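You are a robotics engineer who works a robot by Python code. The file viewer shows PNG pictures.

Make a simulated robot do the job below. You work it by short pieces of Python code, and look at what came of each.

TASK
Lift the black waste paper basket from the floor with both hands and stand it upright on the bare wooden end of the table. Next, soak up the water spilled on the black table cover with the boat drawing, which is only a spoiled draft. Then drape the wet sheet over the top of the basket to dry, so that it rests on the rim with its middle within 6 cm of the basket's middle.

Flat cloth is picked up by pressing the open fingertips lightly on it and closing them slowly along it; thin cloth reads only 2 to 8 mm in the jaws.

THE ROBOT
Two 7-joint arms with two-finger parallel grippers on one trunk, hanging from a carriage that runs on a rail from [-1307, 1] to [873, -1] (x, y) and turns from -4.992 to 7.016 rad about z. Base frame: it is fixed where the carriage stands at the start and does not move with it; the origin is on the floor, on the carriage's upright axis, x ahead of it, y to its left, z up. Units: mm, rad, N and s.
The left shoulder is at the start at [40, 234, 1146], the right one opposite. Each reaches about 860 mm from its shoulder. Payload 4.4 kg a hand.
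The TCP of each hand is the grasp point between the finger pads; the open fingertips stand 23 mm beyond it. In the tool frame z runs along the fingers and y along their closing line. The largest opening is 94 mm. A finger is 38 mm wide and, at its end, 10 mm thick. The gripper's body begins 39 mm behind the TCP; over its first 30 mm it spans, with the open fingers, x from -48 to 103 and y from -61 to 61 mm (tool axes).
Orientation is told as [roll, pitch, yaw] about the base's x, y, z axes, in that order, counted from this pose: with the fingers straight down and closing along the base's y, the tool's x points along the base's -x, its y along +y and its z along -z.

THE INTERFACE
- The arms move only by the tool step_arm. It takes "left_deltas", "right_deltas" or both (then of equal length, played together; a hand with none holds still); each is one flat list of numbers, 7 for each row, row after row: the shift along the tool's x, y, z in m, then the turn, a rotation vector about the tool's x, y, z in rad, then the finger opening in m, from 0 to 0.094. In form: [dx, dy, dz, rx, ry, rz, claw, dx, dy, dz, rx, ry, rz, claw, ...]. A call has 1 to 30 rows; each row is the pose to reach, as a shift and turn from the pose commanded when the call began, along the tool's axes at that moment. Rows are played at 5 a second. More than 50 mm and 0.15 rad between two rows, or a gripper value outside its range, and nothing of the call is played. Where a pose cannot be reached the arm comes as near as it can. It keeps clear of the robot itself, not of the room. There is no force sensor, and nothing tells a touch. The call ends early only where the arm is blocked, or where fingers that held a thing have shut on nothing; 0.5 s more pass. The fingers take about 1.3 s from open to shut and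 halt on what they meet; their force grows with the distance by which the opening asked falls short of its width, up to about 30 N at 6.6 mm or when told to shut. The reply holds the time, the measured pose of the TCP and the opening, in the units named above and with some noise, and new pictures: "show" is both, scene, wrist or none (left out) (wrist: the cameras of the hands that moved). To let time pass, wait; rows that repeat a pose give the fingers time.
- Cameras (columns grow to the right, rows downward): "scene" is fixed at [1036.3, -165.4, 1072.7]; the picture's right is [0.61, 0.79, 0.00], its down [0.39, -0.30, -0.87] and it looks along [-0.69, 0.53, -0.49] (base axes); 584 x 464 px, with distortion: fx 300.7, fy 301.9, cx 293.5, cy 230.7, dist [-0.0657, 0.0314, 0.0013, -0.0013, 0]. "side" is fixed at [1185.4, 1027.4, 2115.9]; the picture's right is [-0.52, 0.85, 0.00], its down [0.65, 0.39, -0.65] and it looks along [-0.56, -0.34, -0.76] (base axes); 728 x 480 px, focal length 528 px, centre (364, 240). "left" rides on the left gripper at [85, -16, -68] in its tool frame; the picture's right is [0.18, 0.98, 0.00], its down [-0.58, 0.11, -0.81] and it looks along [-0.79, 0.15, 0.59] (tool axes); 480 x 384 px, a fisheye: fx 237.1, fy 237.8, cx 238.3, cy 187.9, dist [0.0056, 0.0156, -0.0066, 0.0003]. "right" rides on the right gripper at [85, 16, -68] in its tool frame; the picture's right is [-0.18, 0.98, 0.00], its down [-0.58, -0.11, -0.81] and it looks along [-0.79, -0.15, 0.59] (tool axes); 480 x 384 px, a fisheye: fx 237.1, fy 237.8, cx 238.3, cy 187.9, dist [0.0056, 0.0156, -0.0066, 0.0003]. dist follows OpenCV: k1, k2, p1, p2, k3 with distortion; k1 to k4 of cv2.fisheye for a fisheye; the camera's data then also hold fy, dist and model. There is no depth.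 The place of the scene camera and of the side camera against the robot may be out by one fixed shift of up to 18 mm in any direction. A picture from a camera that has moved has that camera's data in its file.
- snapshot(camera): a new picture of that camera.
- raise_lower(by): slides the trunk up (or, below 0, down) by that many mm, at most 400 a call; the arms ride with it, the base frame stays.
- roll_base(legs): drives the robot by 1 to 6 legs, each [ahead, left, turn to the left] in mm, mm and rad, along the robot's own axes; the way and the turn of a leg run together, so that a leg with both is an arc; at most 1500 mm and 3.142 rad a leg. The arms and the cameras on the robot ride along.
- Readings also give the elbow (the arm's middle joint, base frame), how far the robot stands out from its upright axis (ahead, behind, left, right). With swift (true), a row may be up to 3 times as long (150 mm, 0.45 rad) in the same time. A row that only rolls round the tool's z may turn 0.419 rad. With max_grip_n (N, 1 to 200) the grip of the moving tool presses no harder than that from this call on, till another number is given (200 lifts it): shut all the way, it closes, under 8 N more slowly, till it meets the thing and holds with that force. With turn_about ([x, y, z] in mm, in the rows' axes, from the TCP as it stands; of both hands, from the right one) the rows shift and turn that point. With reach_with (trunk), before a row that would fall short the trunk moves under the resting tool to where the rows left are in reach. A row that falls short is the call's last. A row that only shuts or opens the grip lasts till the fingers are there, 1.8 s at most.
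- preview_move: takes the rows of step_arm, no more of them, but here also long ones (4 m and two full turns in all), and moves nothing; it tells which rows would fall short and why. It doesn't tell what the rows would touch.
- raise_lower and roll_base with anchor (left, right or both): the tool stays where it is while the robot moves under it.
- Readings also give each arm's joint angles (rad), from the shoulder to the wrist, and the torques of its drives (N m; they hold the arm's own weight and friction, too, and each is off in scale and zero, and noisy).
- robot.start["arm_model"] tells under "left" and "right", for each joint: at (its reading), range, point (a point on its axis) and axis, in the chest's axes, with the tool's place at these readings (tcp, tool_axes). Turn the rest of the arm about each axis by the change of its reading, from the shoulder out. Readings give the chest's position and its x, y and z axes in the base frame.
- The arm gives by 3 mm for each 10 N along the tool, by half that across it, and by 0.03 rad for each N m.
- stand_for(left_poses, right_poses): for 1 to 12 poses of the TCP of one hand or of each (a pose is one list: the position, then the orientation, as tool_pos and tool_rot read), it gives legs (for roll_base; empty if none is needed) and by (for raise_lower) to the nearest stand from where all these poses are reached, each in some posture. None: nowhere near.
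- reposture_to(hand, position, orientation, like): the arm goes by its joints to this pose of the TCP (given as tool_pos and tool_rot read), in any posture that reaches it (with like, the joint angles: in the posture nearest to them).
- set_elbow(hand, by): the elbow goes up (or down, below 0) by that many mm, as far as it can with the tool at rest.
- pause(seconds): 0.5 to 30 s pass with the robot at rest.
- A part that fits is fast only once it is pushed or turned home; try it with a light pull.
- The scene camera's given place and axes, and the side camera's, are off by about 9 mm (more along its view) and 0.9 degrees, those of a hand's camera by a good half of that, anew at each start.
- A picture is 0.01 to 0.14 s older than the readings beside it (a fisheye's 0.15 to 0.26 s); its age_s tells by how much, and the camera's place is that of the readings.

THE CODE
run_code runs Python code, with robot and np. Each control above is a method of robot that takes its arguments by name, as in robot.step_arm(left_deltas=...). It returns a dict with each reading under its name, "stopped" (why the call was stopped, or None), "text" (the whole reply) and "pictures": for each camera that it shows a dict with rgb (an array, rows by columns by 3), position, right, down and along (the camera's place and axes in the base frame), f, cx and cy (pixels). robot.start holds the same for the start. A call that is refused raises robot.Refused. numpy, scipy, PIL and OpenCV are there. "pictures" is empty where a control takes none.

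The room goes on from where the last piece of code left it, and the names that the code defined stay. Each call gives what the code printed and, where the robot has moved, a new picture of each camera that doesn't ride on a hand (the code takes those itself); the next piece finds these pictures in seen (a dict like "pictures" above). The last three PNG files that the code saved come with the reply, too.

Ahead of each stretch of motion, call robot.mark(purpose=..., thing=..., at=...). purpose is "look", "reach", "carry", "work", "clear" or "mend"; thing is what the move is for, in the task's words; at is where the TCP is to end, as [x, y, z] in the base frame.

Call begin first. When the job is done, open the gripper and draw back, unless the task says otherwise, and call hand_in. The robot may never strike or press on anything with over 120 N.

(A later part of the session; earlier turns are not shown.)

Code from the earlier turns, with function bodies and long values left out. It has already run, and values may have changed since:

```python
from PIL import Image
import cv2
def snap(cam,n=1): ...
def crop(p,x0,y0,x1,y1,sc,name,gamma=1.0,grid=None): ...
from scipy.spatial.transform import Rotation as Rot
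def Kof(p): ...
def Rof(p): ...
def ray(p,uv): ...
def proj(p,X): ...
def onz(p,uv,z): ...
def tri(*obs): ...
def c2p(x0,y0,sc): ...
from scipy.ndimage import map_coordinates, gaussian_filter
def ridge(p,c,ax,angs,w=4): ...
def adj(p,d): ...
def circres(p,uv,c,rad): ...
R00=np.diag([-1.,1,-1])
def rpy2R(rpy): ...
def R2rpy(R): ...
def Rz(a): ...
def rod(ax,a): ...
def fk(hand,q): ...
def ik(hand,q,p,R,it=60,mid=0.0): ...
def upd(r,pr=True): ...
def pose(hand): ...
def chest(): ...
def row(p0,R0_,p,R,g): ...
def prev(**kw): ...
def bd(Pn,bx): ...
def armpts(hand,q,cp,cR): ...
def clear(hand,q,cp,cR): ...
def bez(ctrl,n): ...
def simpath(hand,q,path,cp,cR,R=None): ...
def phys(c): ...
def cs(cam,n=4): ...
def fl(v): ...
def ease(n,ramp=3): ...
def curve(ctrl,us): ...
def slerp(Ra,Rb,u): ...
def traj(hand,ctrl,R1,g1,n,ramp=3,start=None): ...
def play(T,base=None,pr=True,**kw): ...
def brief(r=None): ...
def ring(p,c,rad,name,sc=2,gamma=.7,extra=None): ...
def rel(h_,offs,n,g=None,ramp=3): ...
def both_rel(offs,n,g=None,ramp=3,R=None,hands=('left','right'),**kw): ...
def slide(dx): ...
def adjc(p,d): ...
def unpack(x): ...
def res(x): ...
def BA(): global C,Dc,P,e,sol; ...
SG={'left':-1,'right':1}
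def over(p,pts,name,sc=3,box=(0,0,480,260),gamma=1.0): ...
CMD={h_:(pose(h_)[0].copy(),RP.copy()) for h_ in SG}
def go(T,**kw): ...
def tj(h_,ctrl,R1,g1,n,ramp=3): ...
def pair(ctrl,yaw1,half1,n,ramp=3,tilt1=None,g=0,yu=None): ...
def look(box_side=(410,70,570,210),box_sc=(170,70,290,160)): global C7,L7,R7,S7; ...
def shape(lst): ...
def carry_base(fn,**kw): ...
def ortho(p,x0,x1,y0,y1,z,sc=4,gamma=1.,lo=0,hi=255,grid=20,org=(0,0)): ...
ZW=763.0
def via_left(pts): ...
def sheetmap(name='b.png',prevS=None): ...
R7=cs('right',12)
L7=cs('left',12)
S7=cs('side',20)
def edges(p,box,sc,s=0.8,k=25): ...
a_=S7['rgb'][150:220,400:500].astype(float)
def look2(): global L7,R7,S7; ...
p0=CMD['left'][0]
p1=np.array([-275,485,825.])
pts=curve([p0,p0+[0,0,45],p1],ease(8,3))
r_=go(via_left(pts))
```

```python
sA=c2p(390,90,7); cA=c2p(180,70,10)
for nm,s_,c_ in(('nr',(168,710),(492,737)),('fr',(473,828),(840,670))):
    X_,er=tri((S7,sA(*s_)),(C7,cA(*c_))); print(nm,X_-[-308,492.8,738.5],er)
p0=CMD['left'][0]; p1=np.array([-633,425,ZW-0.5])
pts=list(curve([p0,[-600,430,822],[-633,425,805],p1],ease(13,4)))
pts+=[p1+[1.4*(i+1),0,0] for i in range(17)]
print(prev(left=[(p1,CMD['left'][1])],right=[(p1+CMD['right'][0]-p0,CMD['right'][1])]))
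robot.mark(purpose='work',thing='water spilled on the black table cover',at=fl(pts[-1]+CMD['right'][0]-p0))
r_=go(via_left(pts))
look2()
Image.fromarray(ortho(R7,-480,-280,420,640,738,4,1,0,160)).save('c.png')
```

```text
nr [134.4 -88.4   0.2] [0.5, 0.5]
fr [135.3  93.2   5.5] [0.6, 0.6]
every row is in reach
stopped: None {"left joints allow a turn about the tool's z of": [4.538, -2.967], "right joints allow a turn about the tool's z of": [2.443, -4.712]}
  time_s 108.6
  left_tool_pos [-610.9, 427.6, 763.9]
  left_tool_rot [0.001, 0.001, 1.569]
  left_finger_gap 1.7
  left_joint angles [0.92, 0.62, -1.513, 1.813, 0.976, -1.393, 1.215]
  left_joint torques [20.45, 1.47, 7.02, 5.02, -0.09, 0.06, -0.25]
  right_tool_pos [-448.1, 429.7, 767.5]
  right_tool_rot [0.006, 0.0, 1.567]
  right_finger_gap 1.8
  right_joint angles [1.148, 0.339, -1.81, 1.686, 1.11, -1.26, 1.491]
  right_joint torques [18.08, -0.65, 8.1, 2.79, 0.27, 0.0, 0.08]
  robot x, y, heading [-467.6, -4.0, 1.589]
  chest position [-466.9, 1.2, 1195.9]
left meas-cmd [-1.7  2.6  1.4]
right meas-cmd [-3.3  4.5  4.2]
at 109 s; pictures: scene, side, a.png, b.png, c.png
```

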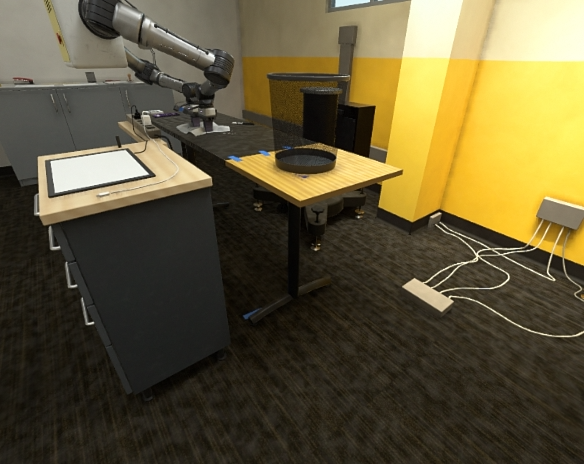

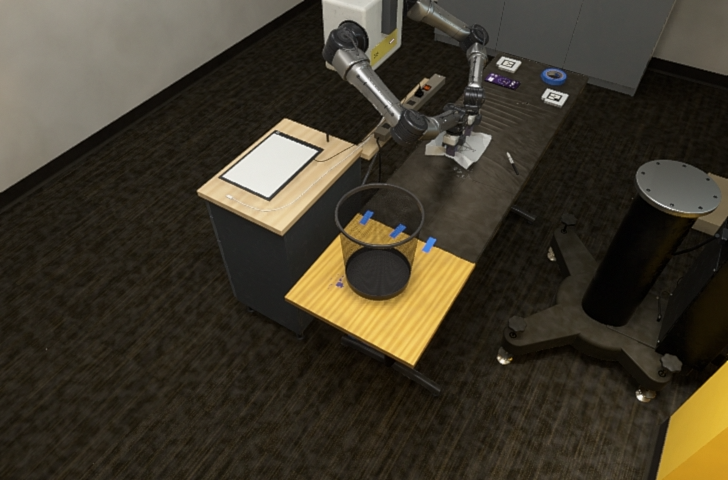

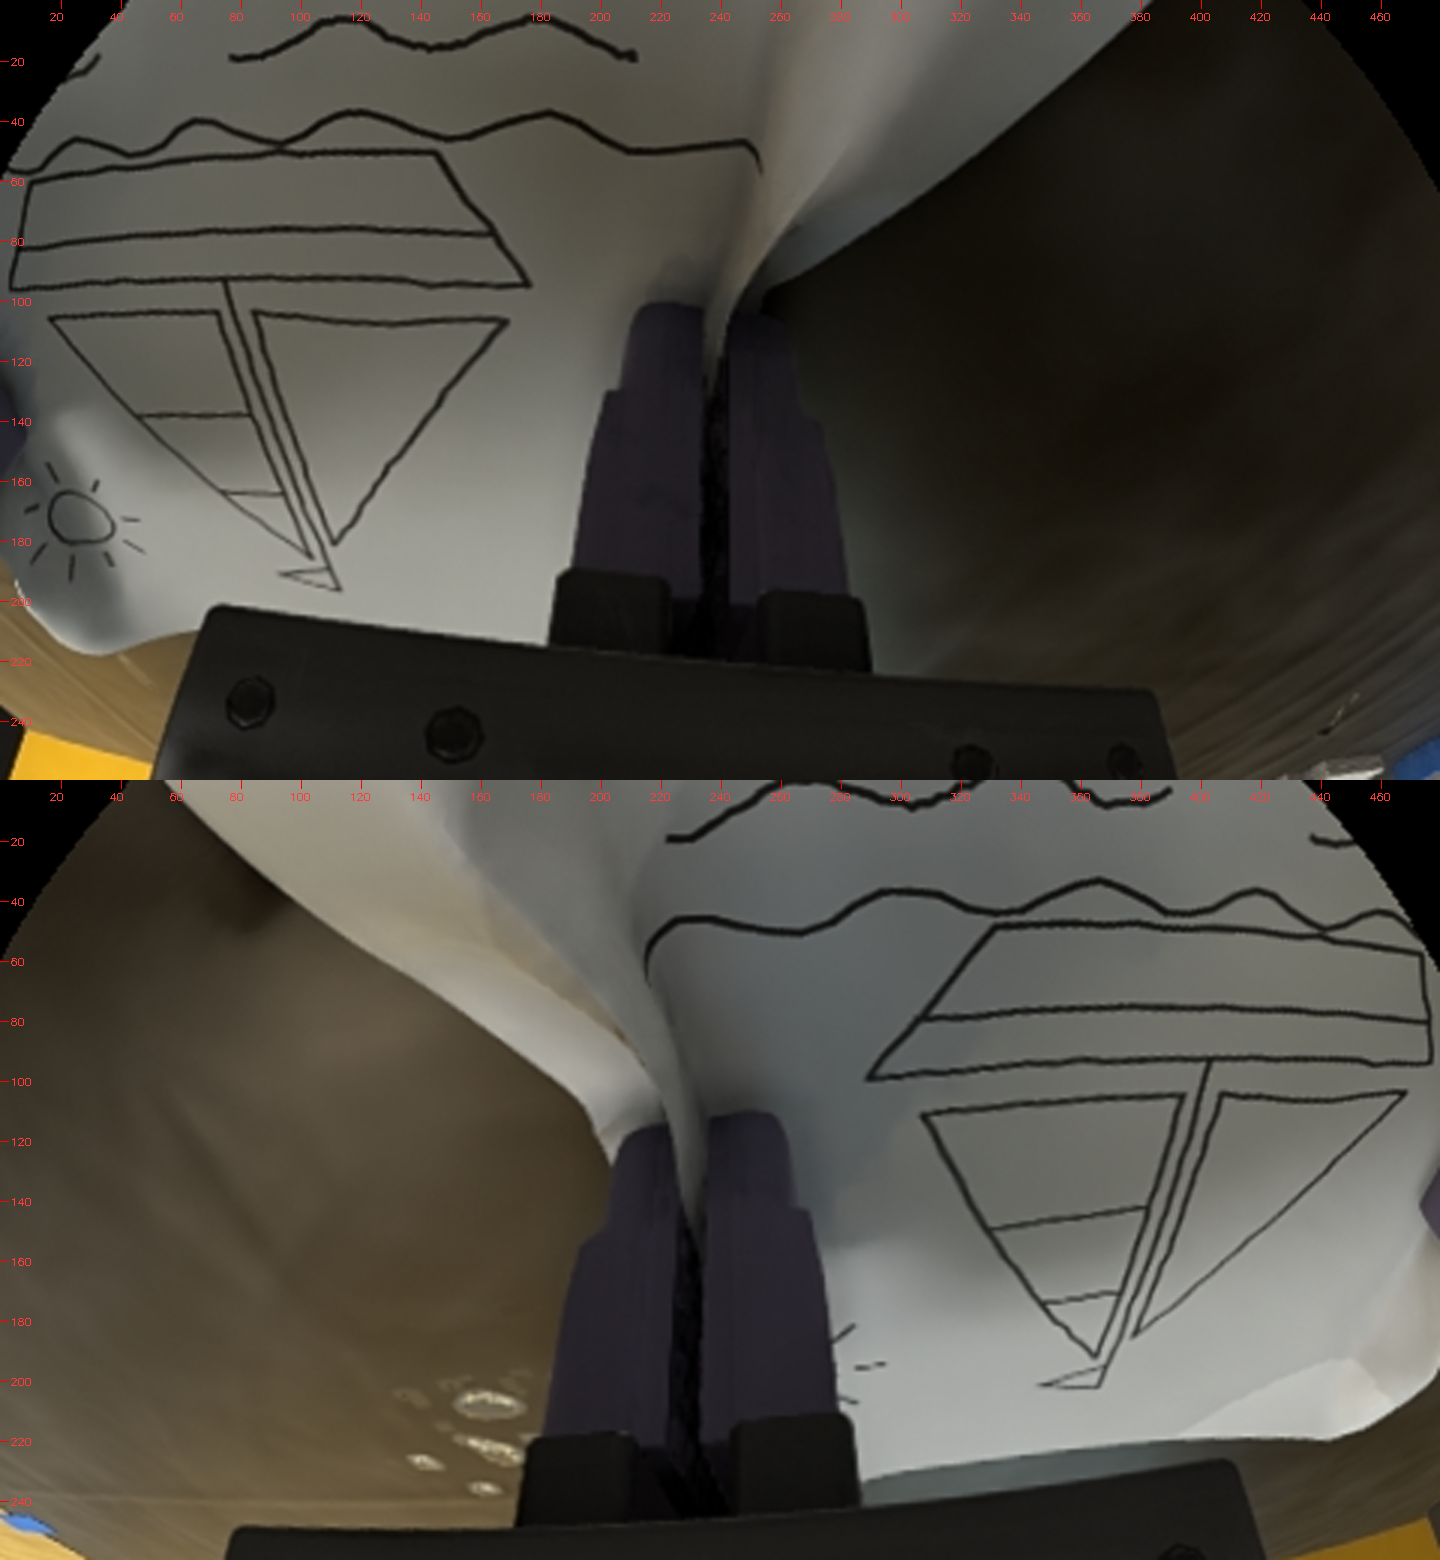

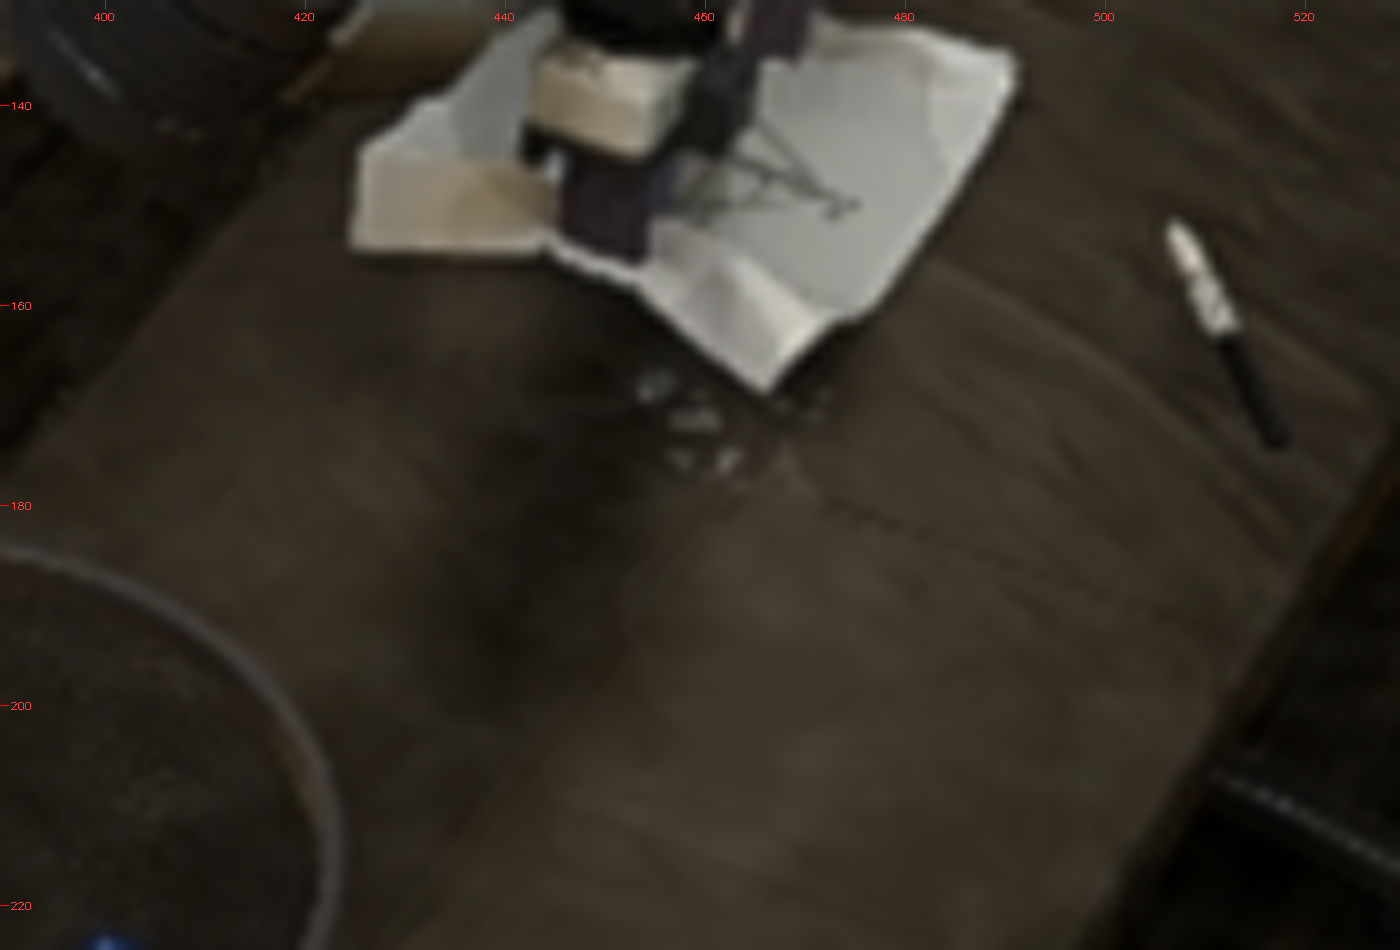

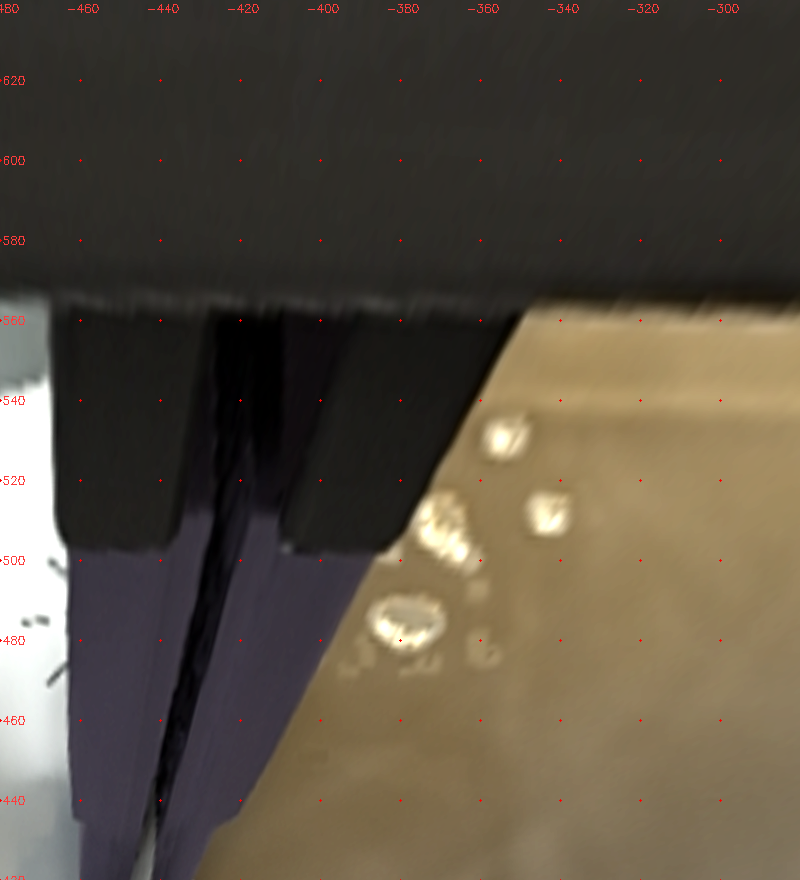

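```python
def sync():
    for h_ in SG: CMD[h_]=pose(h_)
sync()
HF3=82.0
def frame(c,yaw=0.,pitch=0.,roll=0.,hf=None):
    # sheet frame: pitch>0 lifts the far edge, roll>0 lifts the left end
    Rw=Rz(yaw)@Rot.from_rotvec([0,roll,0]).as_matrix()@Rot.from_rotvec([pitch,0,0]).as_matrix()
    return {h_:(np.array(c,float)+Rw@[SG[h_]*(hf or HF3),0,0],Rw@Rz(np.pi/2)@R00) for h_ in SG}
def frames(F,g=0): return {h_:[(f[h_][0],f[h_][1],g) for f in F] for h_ in SG}
def blend(T,n):
    # fade the present offset from the first frame out over n rows
    for h_,W in T.items():
        dp=CMD[h_][0]-W[0][0]; dR=CMD[h_][1]@W[0][1].T
        for i in range(min(n,len(W))):
            w=1-(i+1)/n; W[i]=(W[i][0]+w*dp,slerp(np.eye(3),dR,w)@W[i][1],W[i][2])
    return T
def ctr(): return (CMD['left'][0]+CMD['right'][0])/2
c0=ctr(); print(c0)
F=[frame([c0[0]+1.6*(i+1),c0[1],764.3],pitch=-0.05) for i in range(30)]
robot.mark(purpose='work',thing='water spilled on the black table cover',at=fl(F[-1]['right'][0]))
r_=go(blend(frames(F),3))
look2()
Image.fromarray(ortho(R7,-480,-280,420,640,738,4,1,0,160)).save('c.png')
```

```text
[-529.5   428.65  765.7 ]
stopped: None {"left joints allow a turn about the tool's z of": [4.363, -2.793], "right joints allow a turn about the tool's z of": [2.618, -4.538]}
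  time_s 114.9
  left_tool_pos [-562.9, 427.1, 764.7]
  left_tool_rot [-0.002, 0.051, 1.568]
  left_finger_gap 1.7
  left_joint angles [0.935, 0.497, -1.518, 1.742, 1.023, -1.435, 1.248]
  left_joint torques [22.15, 0.9, 7.44, 3.81, -0.23, 0.13, -0.27]
  right_tool_pos [-400.4, 427.4, 764.7]
  right_tool_rot [0.004, 0.048, 1.573]
  right_finger_gap 1.8
  right_joint angles [1.145, 0.454, -1.803, 1.737, 1.148, -1.25, 1.405]
  right_joint torques [16.66, 2.34, 7.22, 2.87, 0.33, -0.3, 0.05]
  robot x, y, heading [-467.6, -4.0, 1.589]
  chest position [-467.1, 1.3, 1195.8]
left meas-cmd [ 0.6 -1.5  0.4]
right meas-cmd [-0.9 -1.2  0.4]
at 115 s; pictures: scene, side, a.png, b.png, c.png
```

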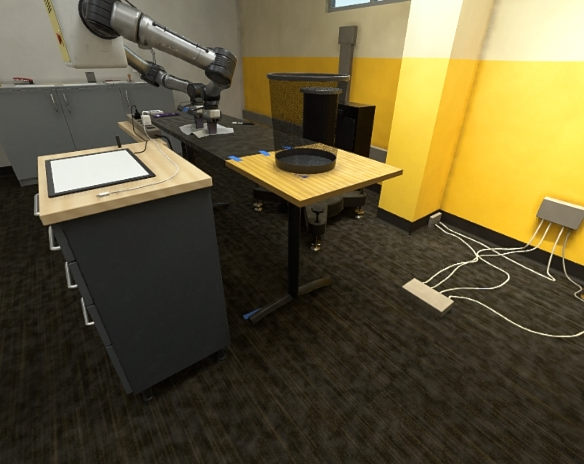

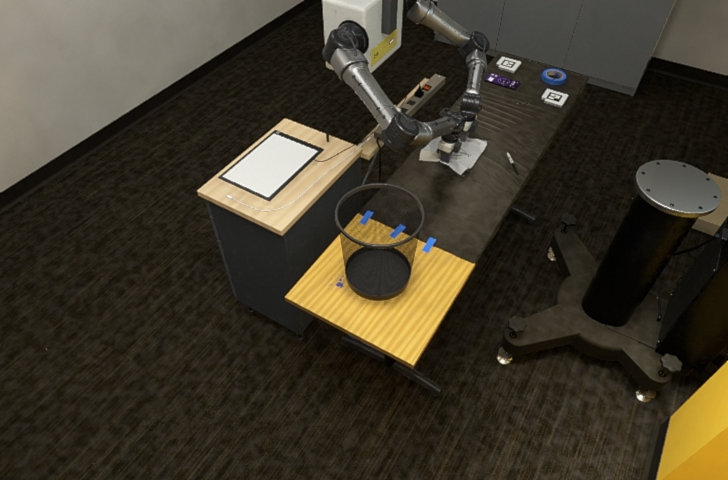

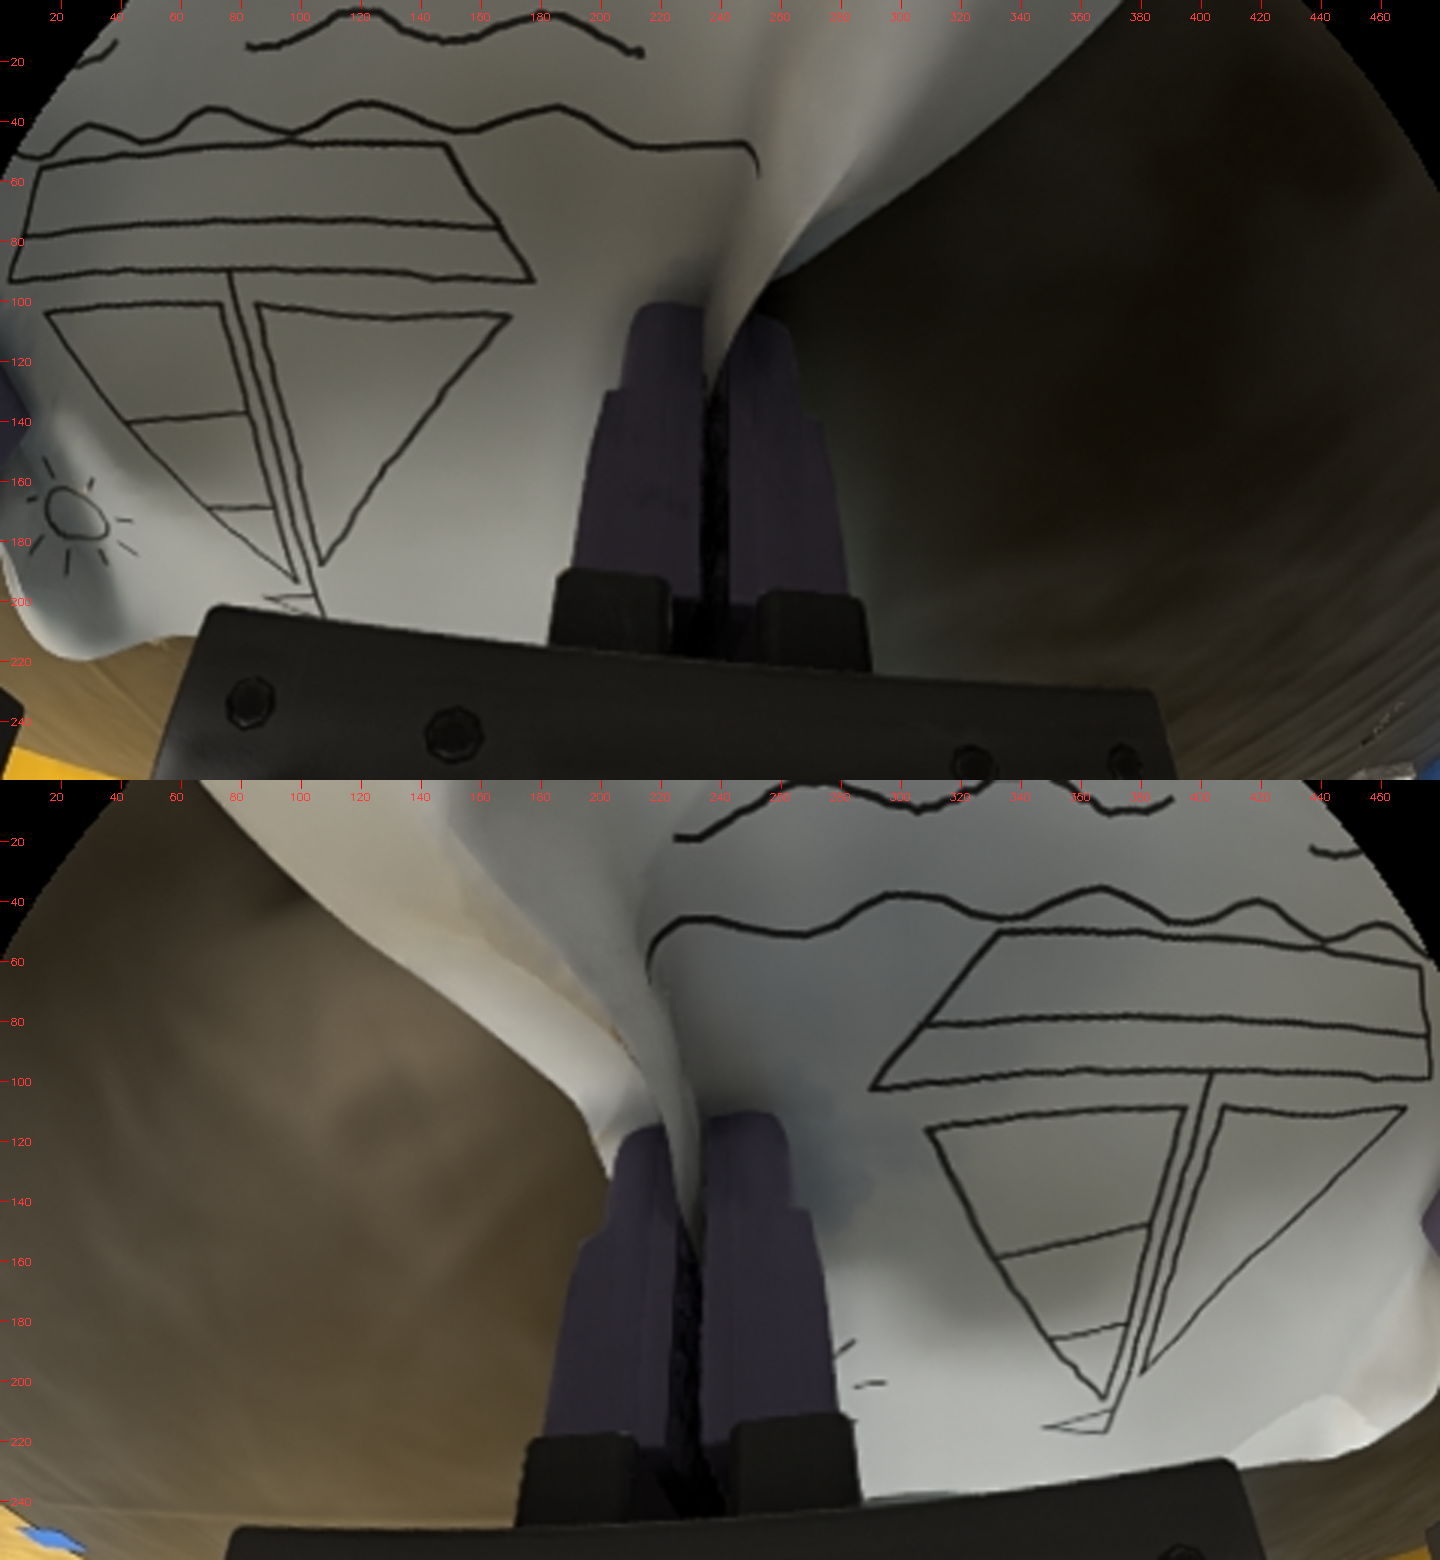

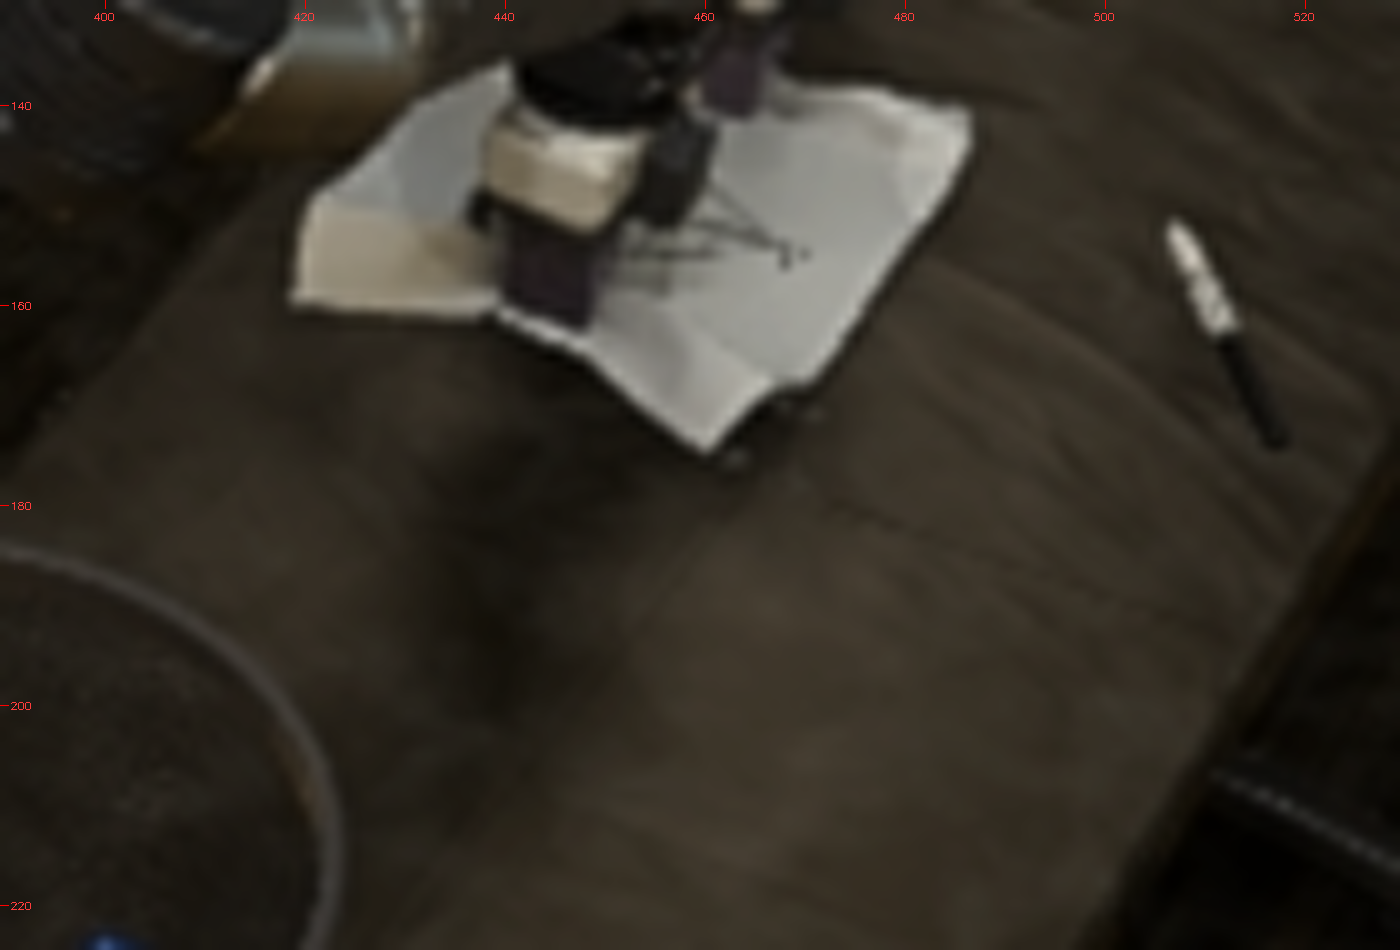

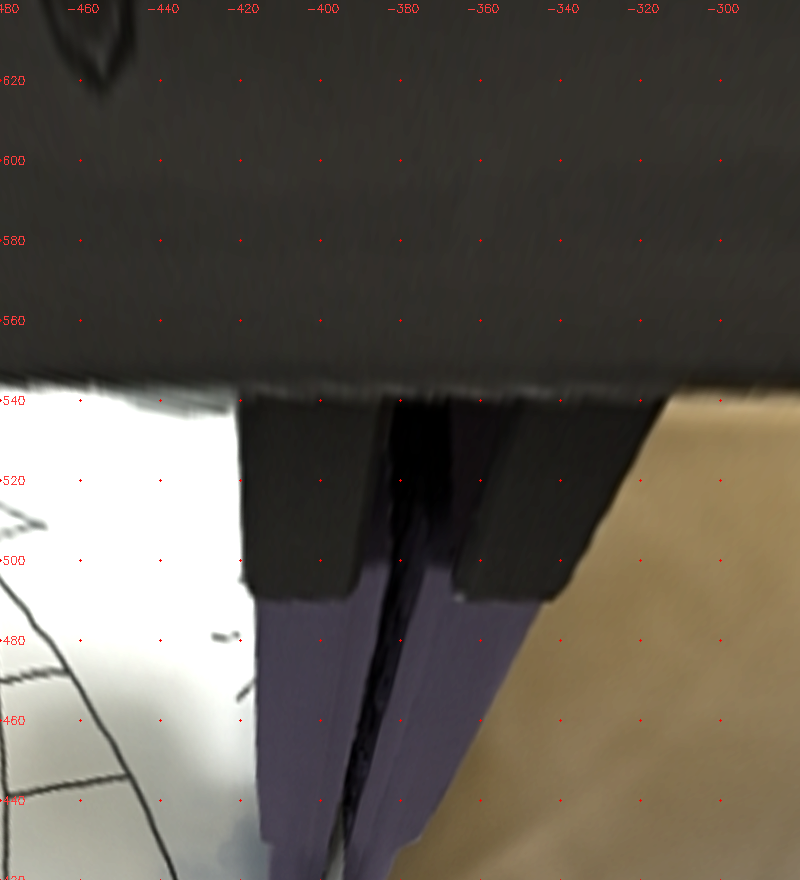

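```python
FS=dict(yaw=0.,pitch=-0.05,roll=0.)
def fmove(ctrl,n,ramp=3,ou=None,**to):
    us=ease(n,ramp); Cn=curve([ctr()]+list(ctrl),us); fr=dict(FS); tt_=dict(fr,**to); FS.update(tt_)
    return [frame(c,**{k:fr[k]+(tt_[k]-fr[k])*(u if ou is None else ou(u)) for k in fr}) for c,u in zip(Cn,us)]
c0=ctr()
F=fmove([c0+[0,0,50],[-575,500,835]],8,pitch=0.05,roll=0.03)
robot.mark(purpose='work',thing='water spilled on the black table cover',at=fl(F[-1]['right'][0]))
r_=go(frames(F))
look2()
Image.fromarray(ortho(R7,-480,-280,420,640,738,4,1,0,190)).save('c.png')
```

```text
stopped: None {"left joints allow a turn about the tool's z of": [4.189, -2.443], "right joints allow a turn about the tool's z of": [2.443, -4.363]}
  time_s 117.0
  left_tool_pos [-656.9, 498.0, 836.7]
  left_tool_rot [0.025, -0.046, 1.57]
  left_finger_gap 1.7
  left_joint angles [1.075, 0.679, -1.449, 1.752, 1.107, -1.45, 1.063]
  left_joint torques [25.92, 5.01, 9.7, 1.98, -0.45, -0.24, -0.16]
  right_tool_pos [-493.6, 499.2, 832.8]
  right_tool_rot [0.032, -0.052, 1.566]
  right_finger_gap 1.8
  right_joint angles [1.26, 0.227, -1.723, 1.522, 1.227, -1.302, 1.382]
  right_joint torques [20.35, 0.8, 7.8, 2.04, 0.12, -0.3, 0.01]
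  robot x, y, heading [-467.6, -4.0, 1.589]
  chest position [-466.6, 1.0, 1195.4]
left meas-cmd [ 0.1 -2.  -0.8]
right meas-cmd [-0.6 -0.8  0.3]
at 117 s; pictures: scene, side, a.png, b.png, c.png
```

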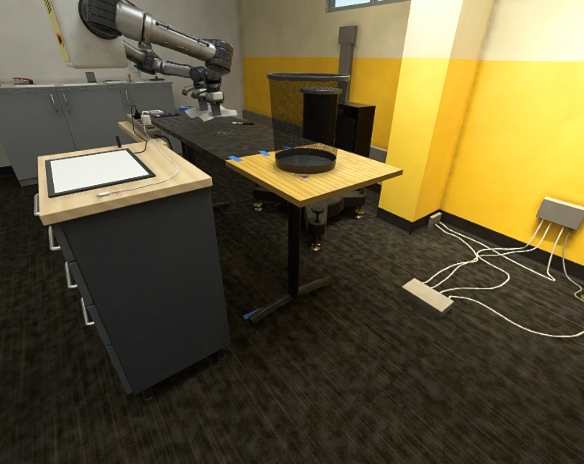

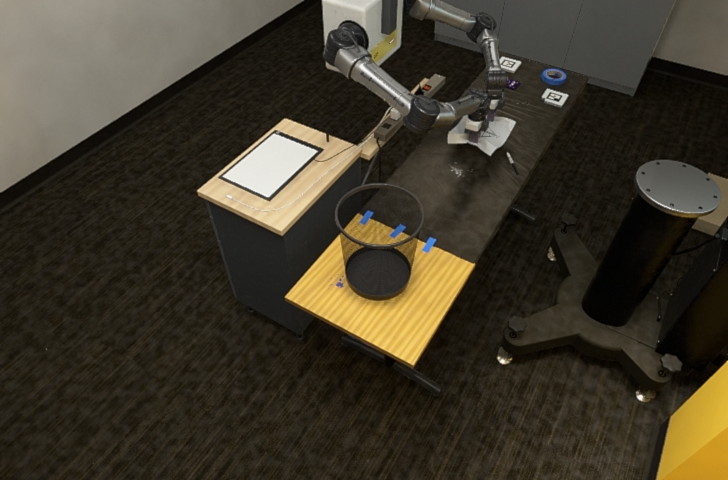

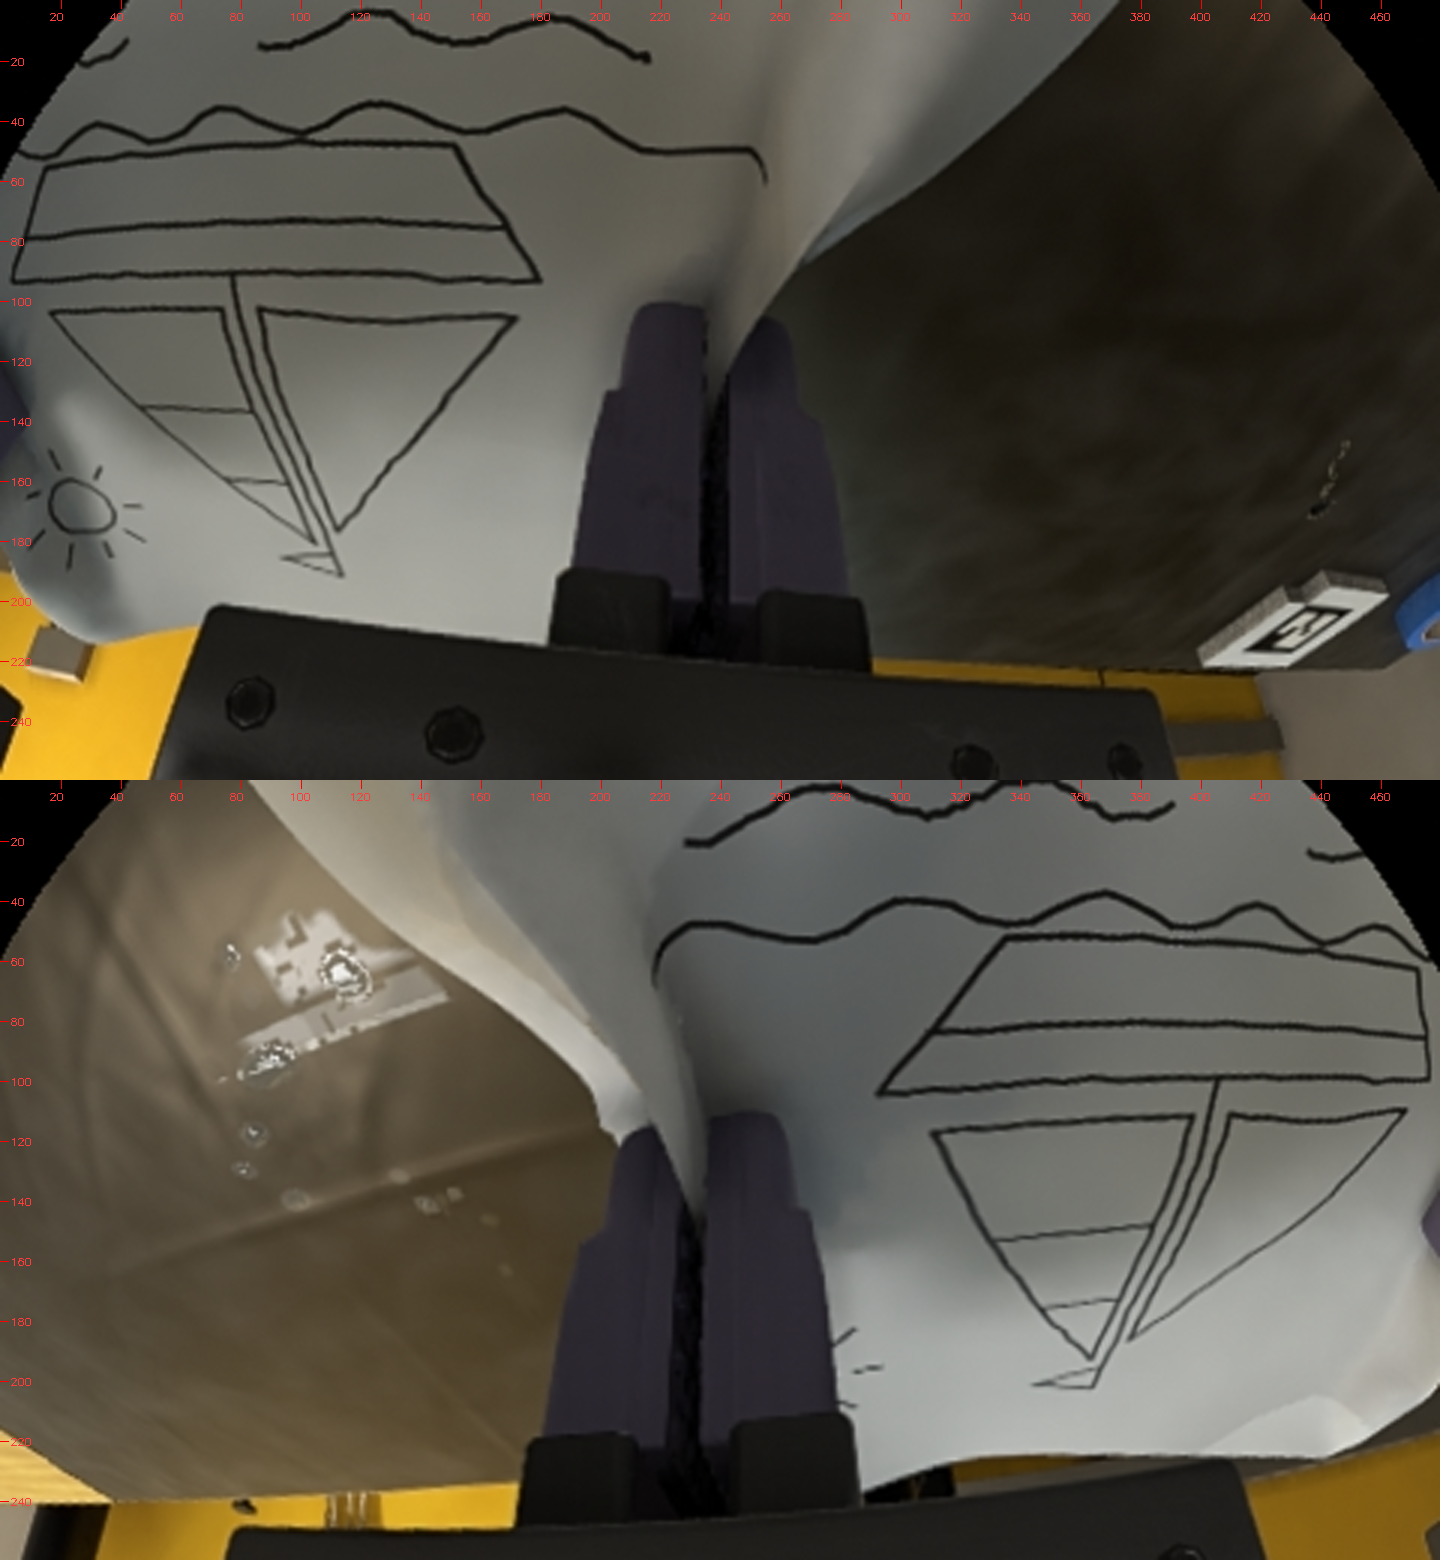

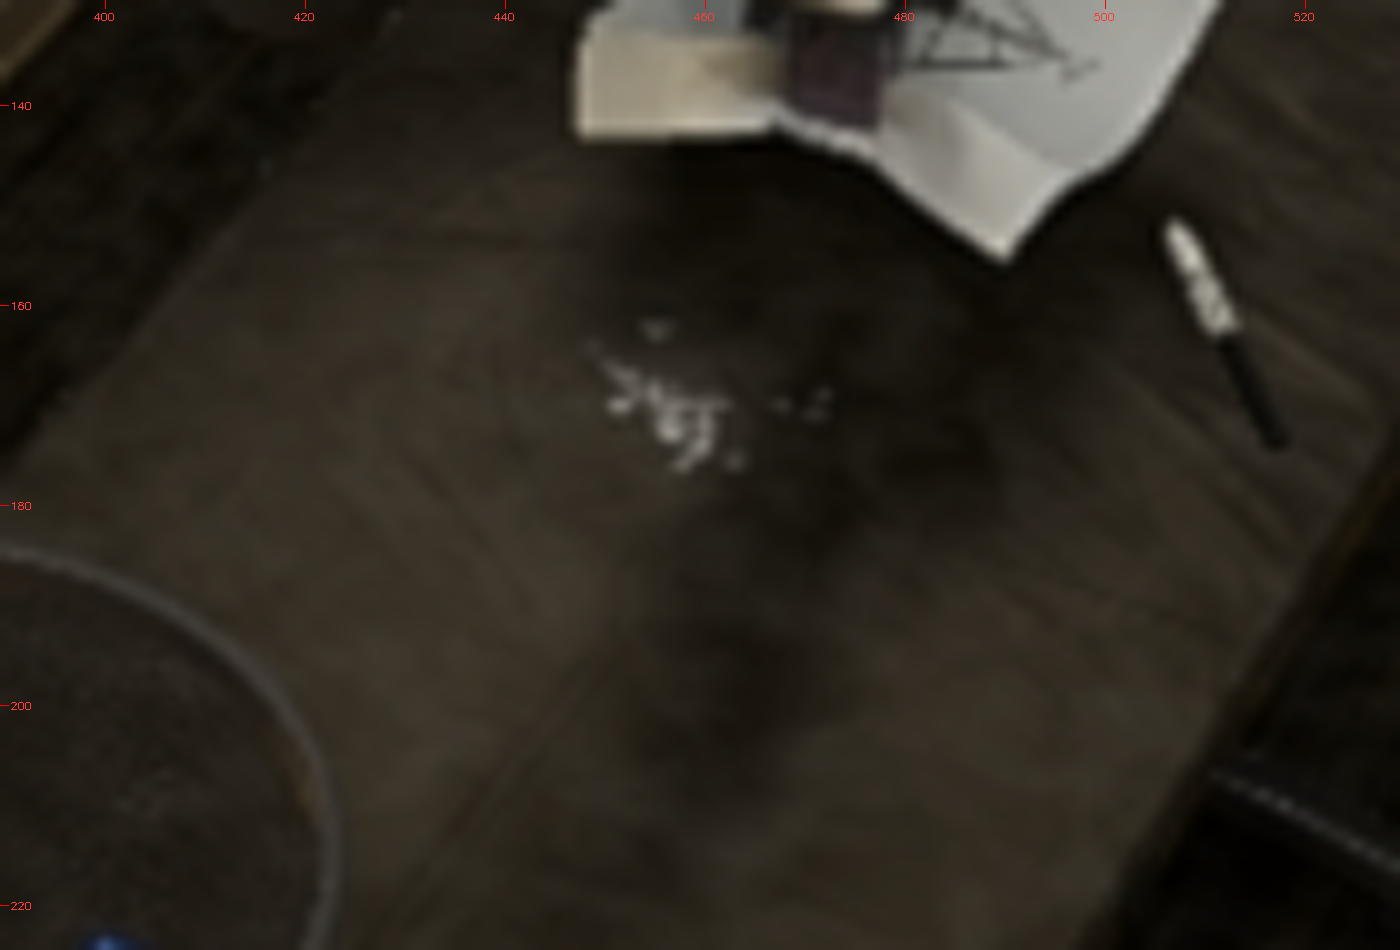

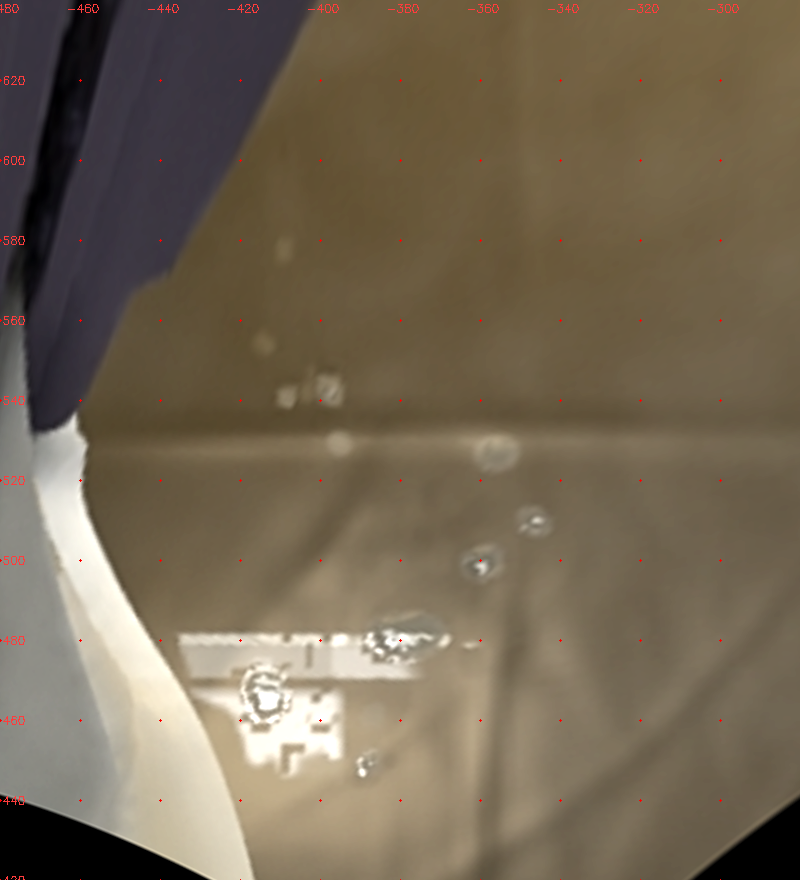

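```python
def cK(x,y,z=788.5): return np.array([x-117,y+68,z])
F=fmove([cK(-432,464,815),cK(-430,464)],7,pitch=0.12,roll=0.22)
F+=[frame(c,**FS) for c in np.linspace(cK(-430,464),cK(-400,468),24)[1:]]
robot.mark(purpose='work',thing='water spilled on the black table cover',at=fl(F[-1]['right'][0]))
r_=go(frames(F))
look2()
Image.fromarray(ortho(R7,-480,-280,420,640,738,4,1,0,190)).save('c.png')
```

```text
stopped: None {"left joints allow a turn about the tool's z of": [4.363, -2.793], "right joints allow a turn about the tool's z of": [1.92, -4.363]}
  time_s 123.3
  left_tool_pos [-596.9, 535.0, 805.6]
  left_tool_rot [0.211, -0.119, 1.543]
  left_finger_gap 1.7
  left_joint angles [1.1, 0.429, -1.548, 1.525, 0.946, -1.52, 1.122]
  left_joint torques [29.3, 2.21, 9.53, 1.22, -0.44, -0.59, -0.23]
  right_tool_pos [-436.6, 534.1, 769.5]
  right_tool_rot [0.223, -0.117, 1.544]
  right_finger_gap 1.8
  right_joint angles [1.134, 0.377, -1.7, 1.447, 1.154, -0.998, 1.206]
  right_joint torques [19.01, 1.83, 7.93, 2.35, 0.03, -0.22, 0.11]
  robot x, y, heading [-467.6, -4.0, 1.589]
  chest position [-466.9, 0.5, 1196.1]
left meas-cmd [ 0.1 -1.  -0.8]
right meas-cmd [ 0.4 -1.9 -1.1]
at 123 s; pictures: scene, side, a.png, b.png, c.png
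```

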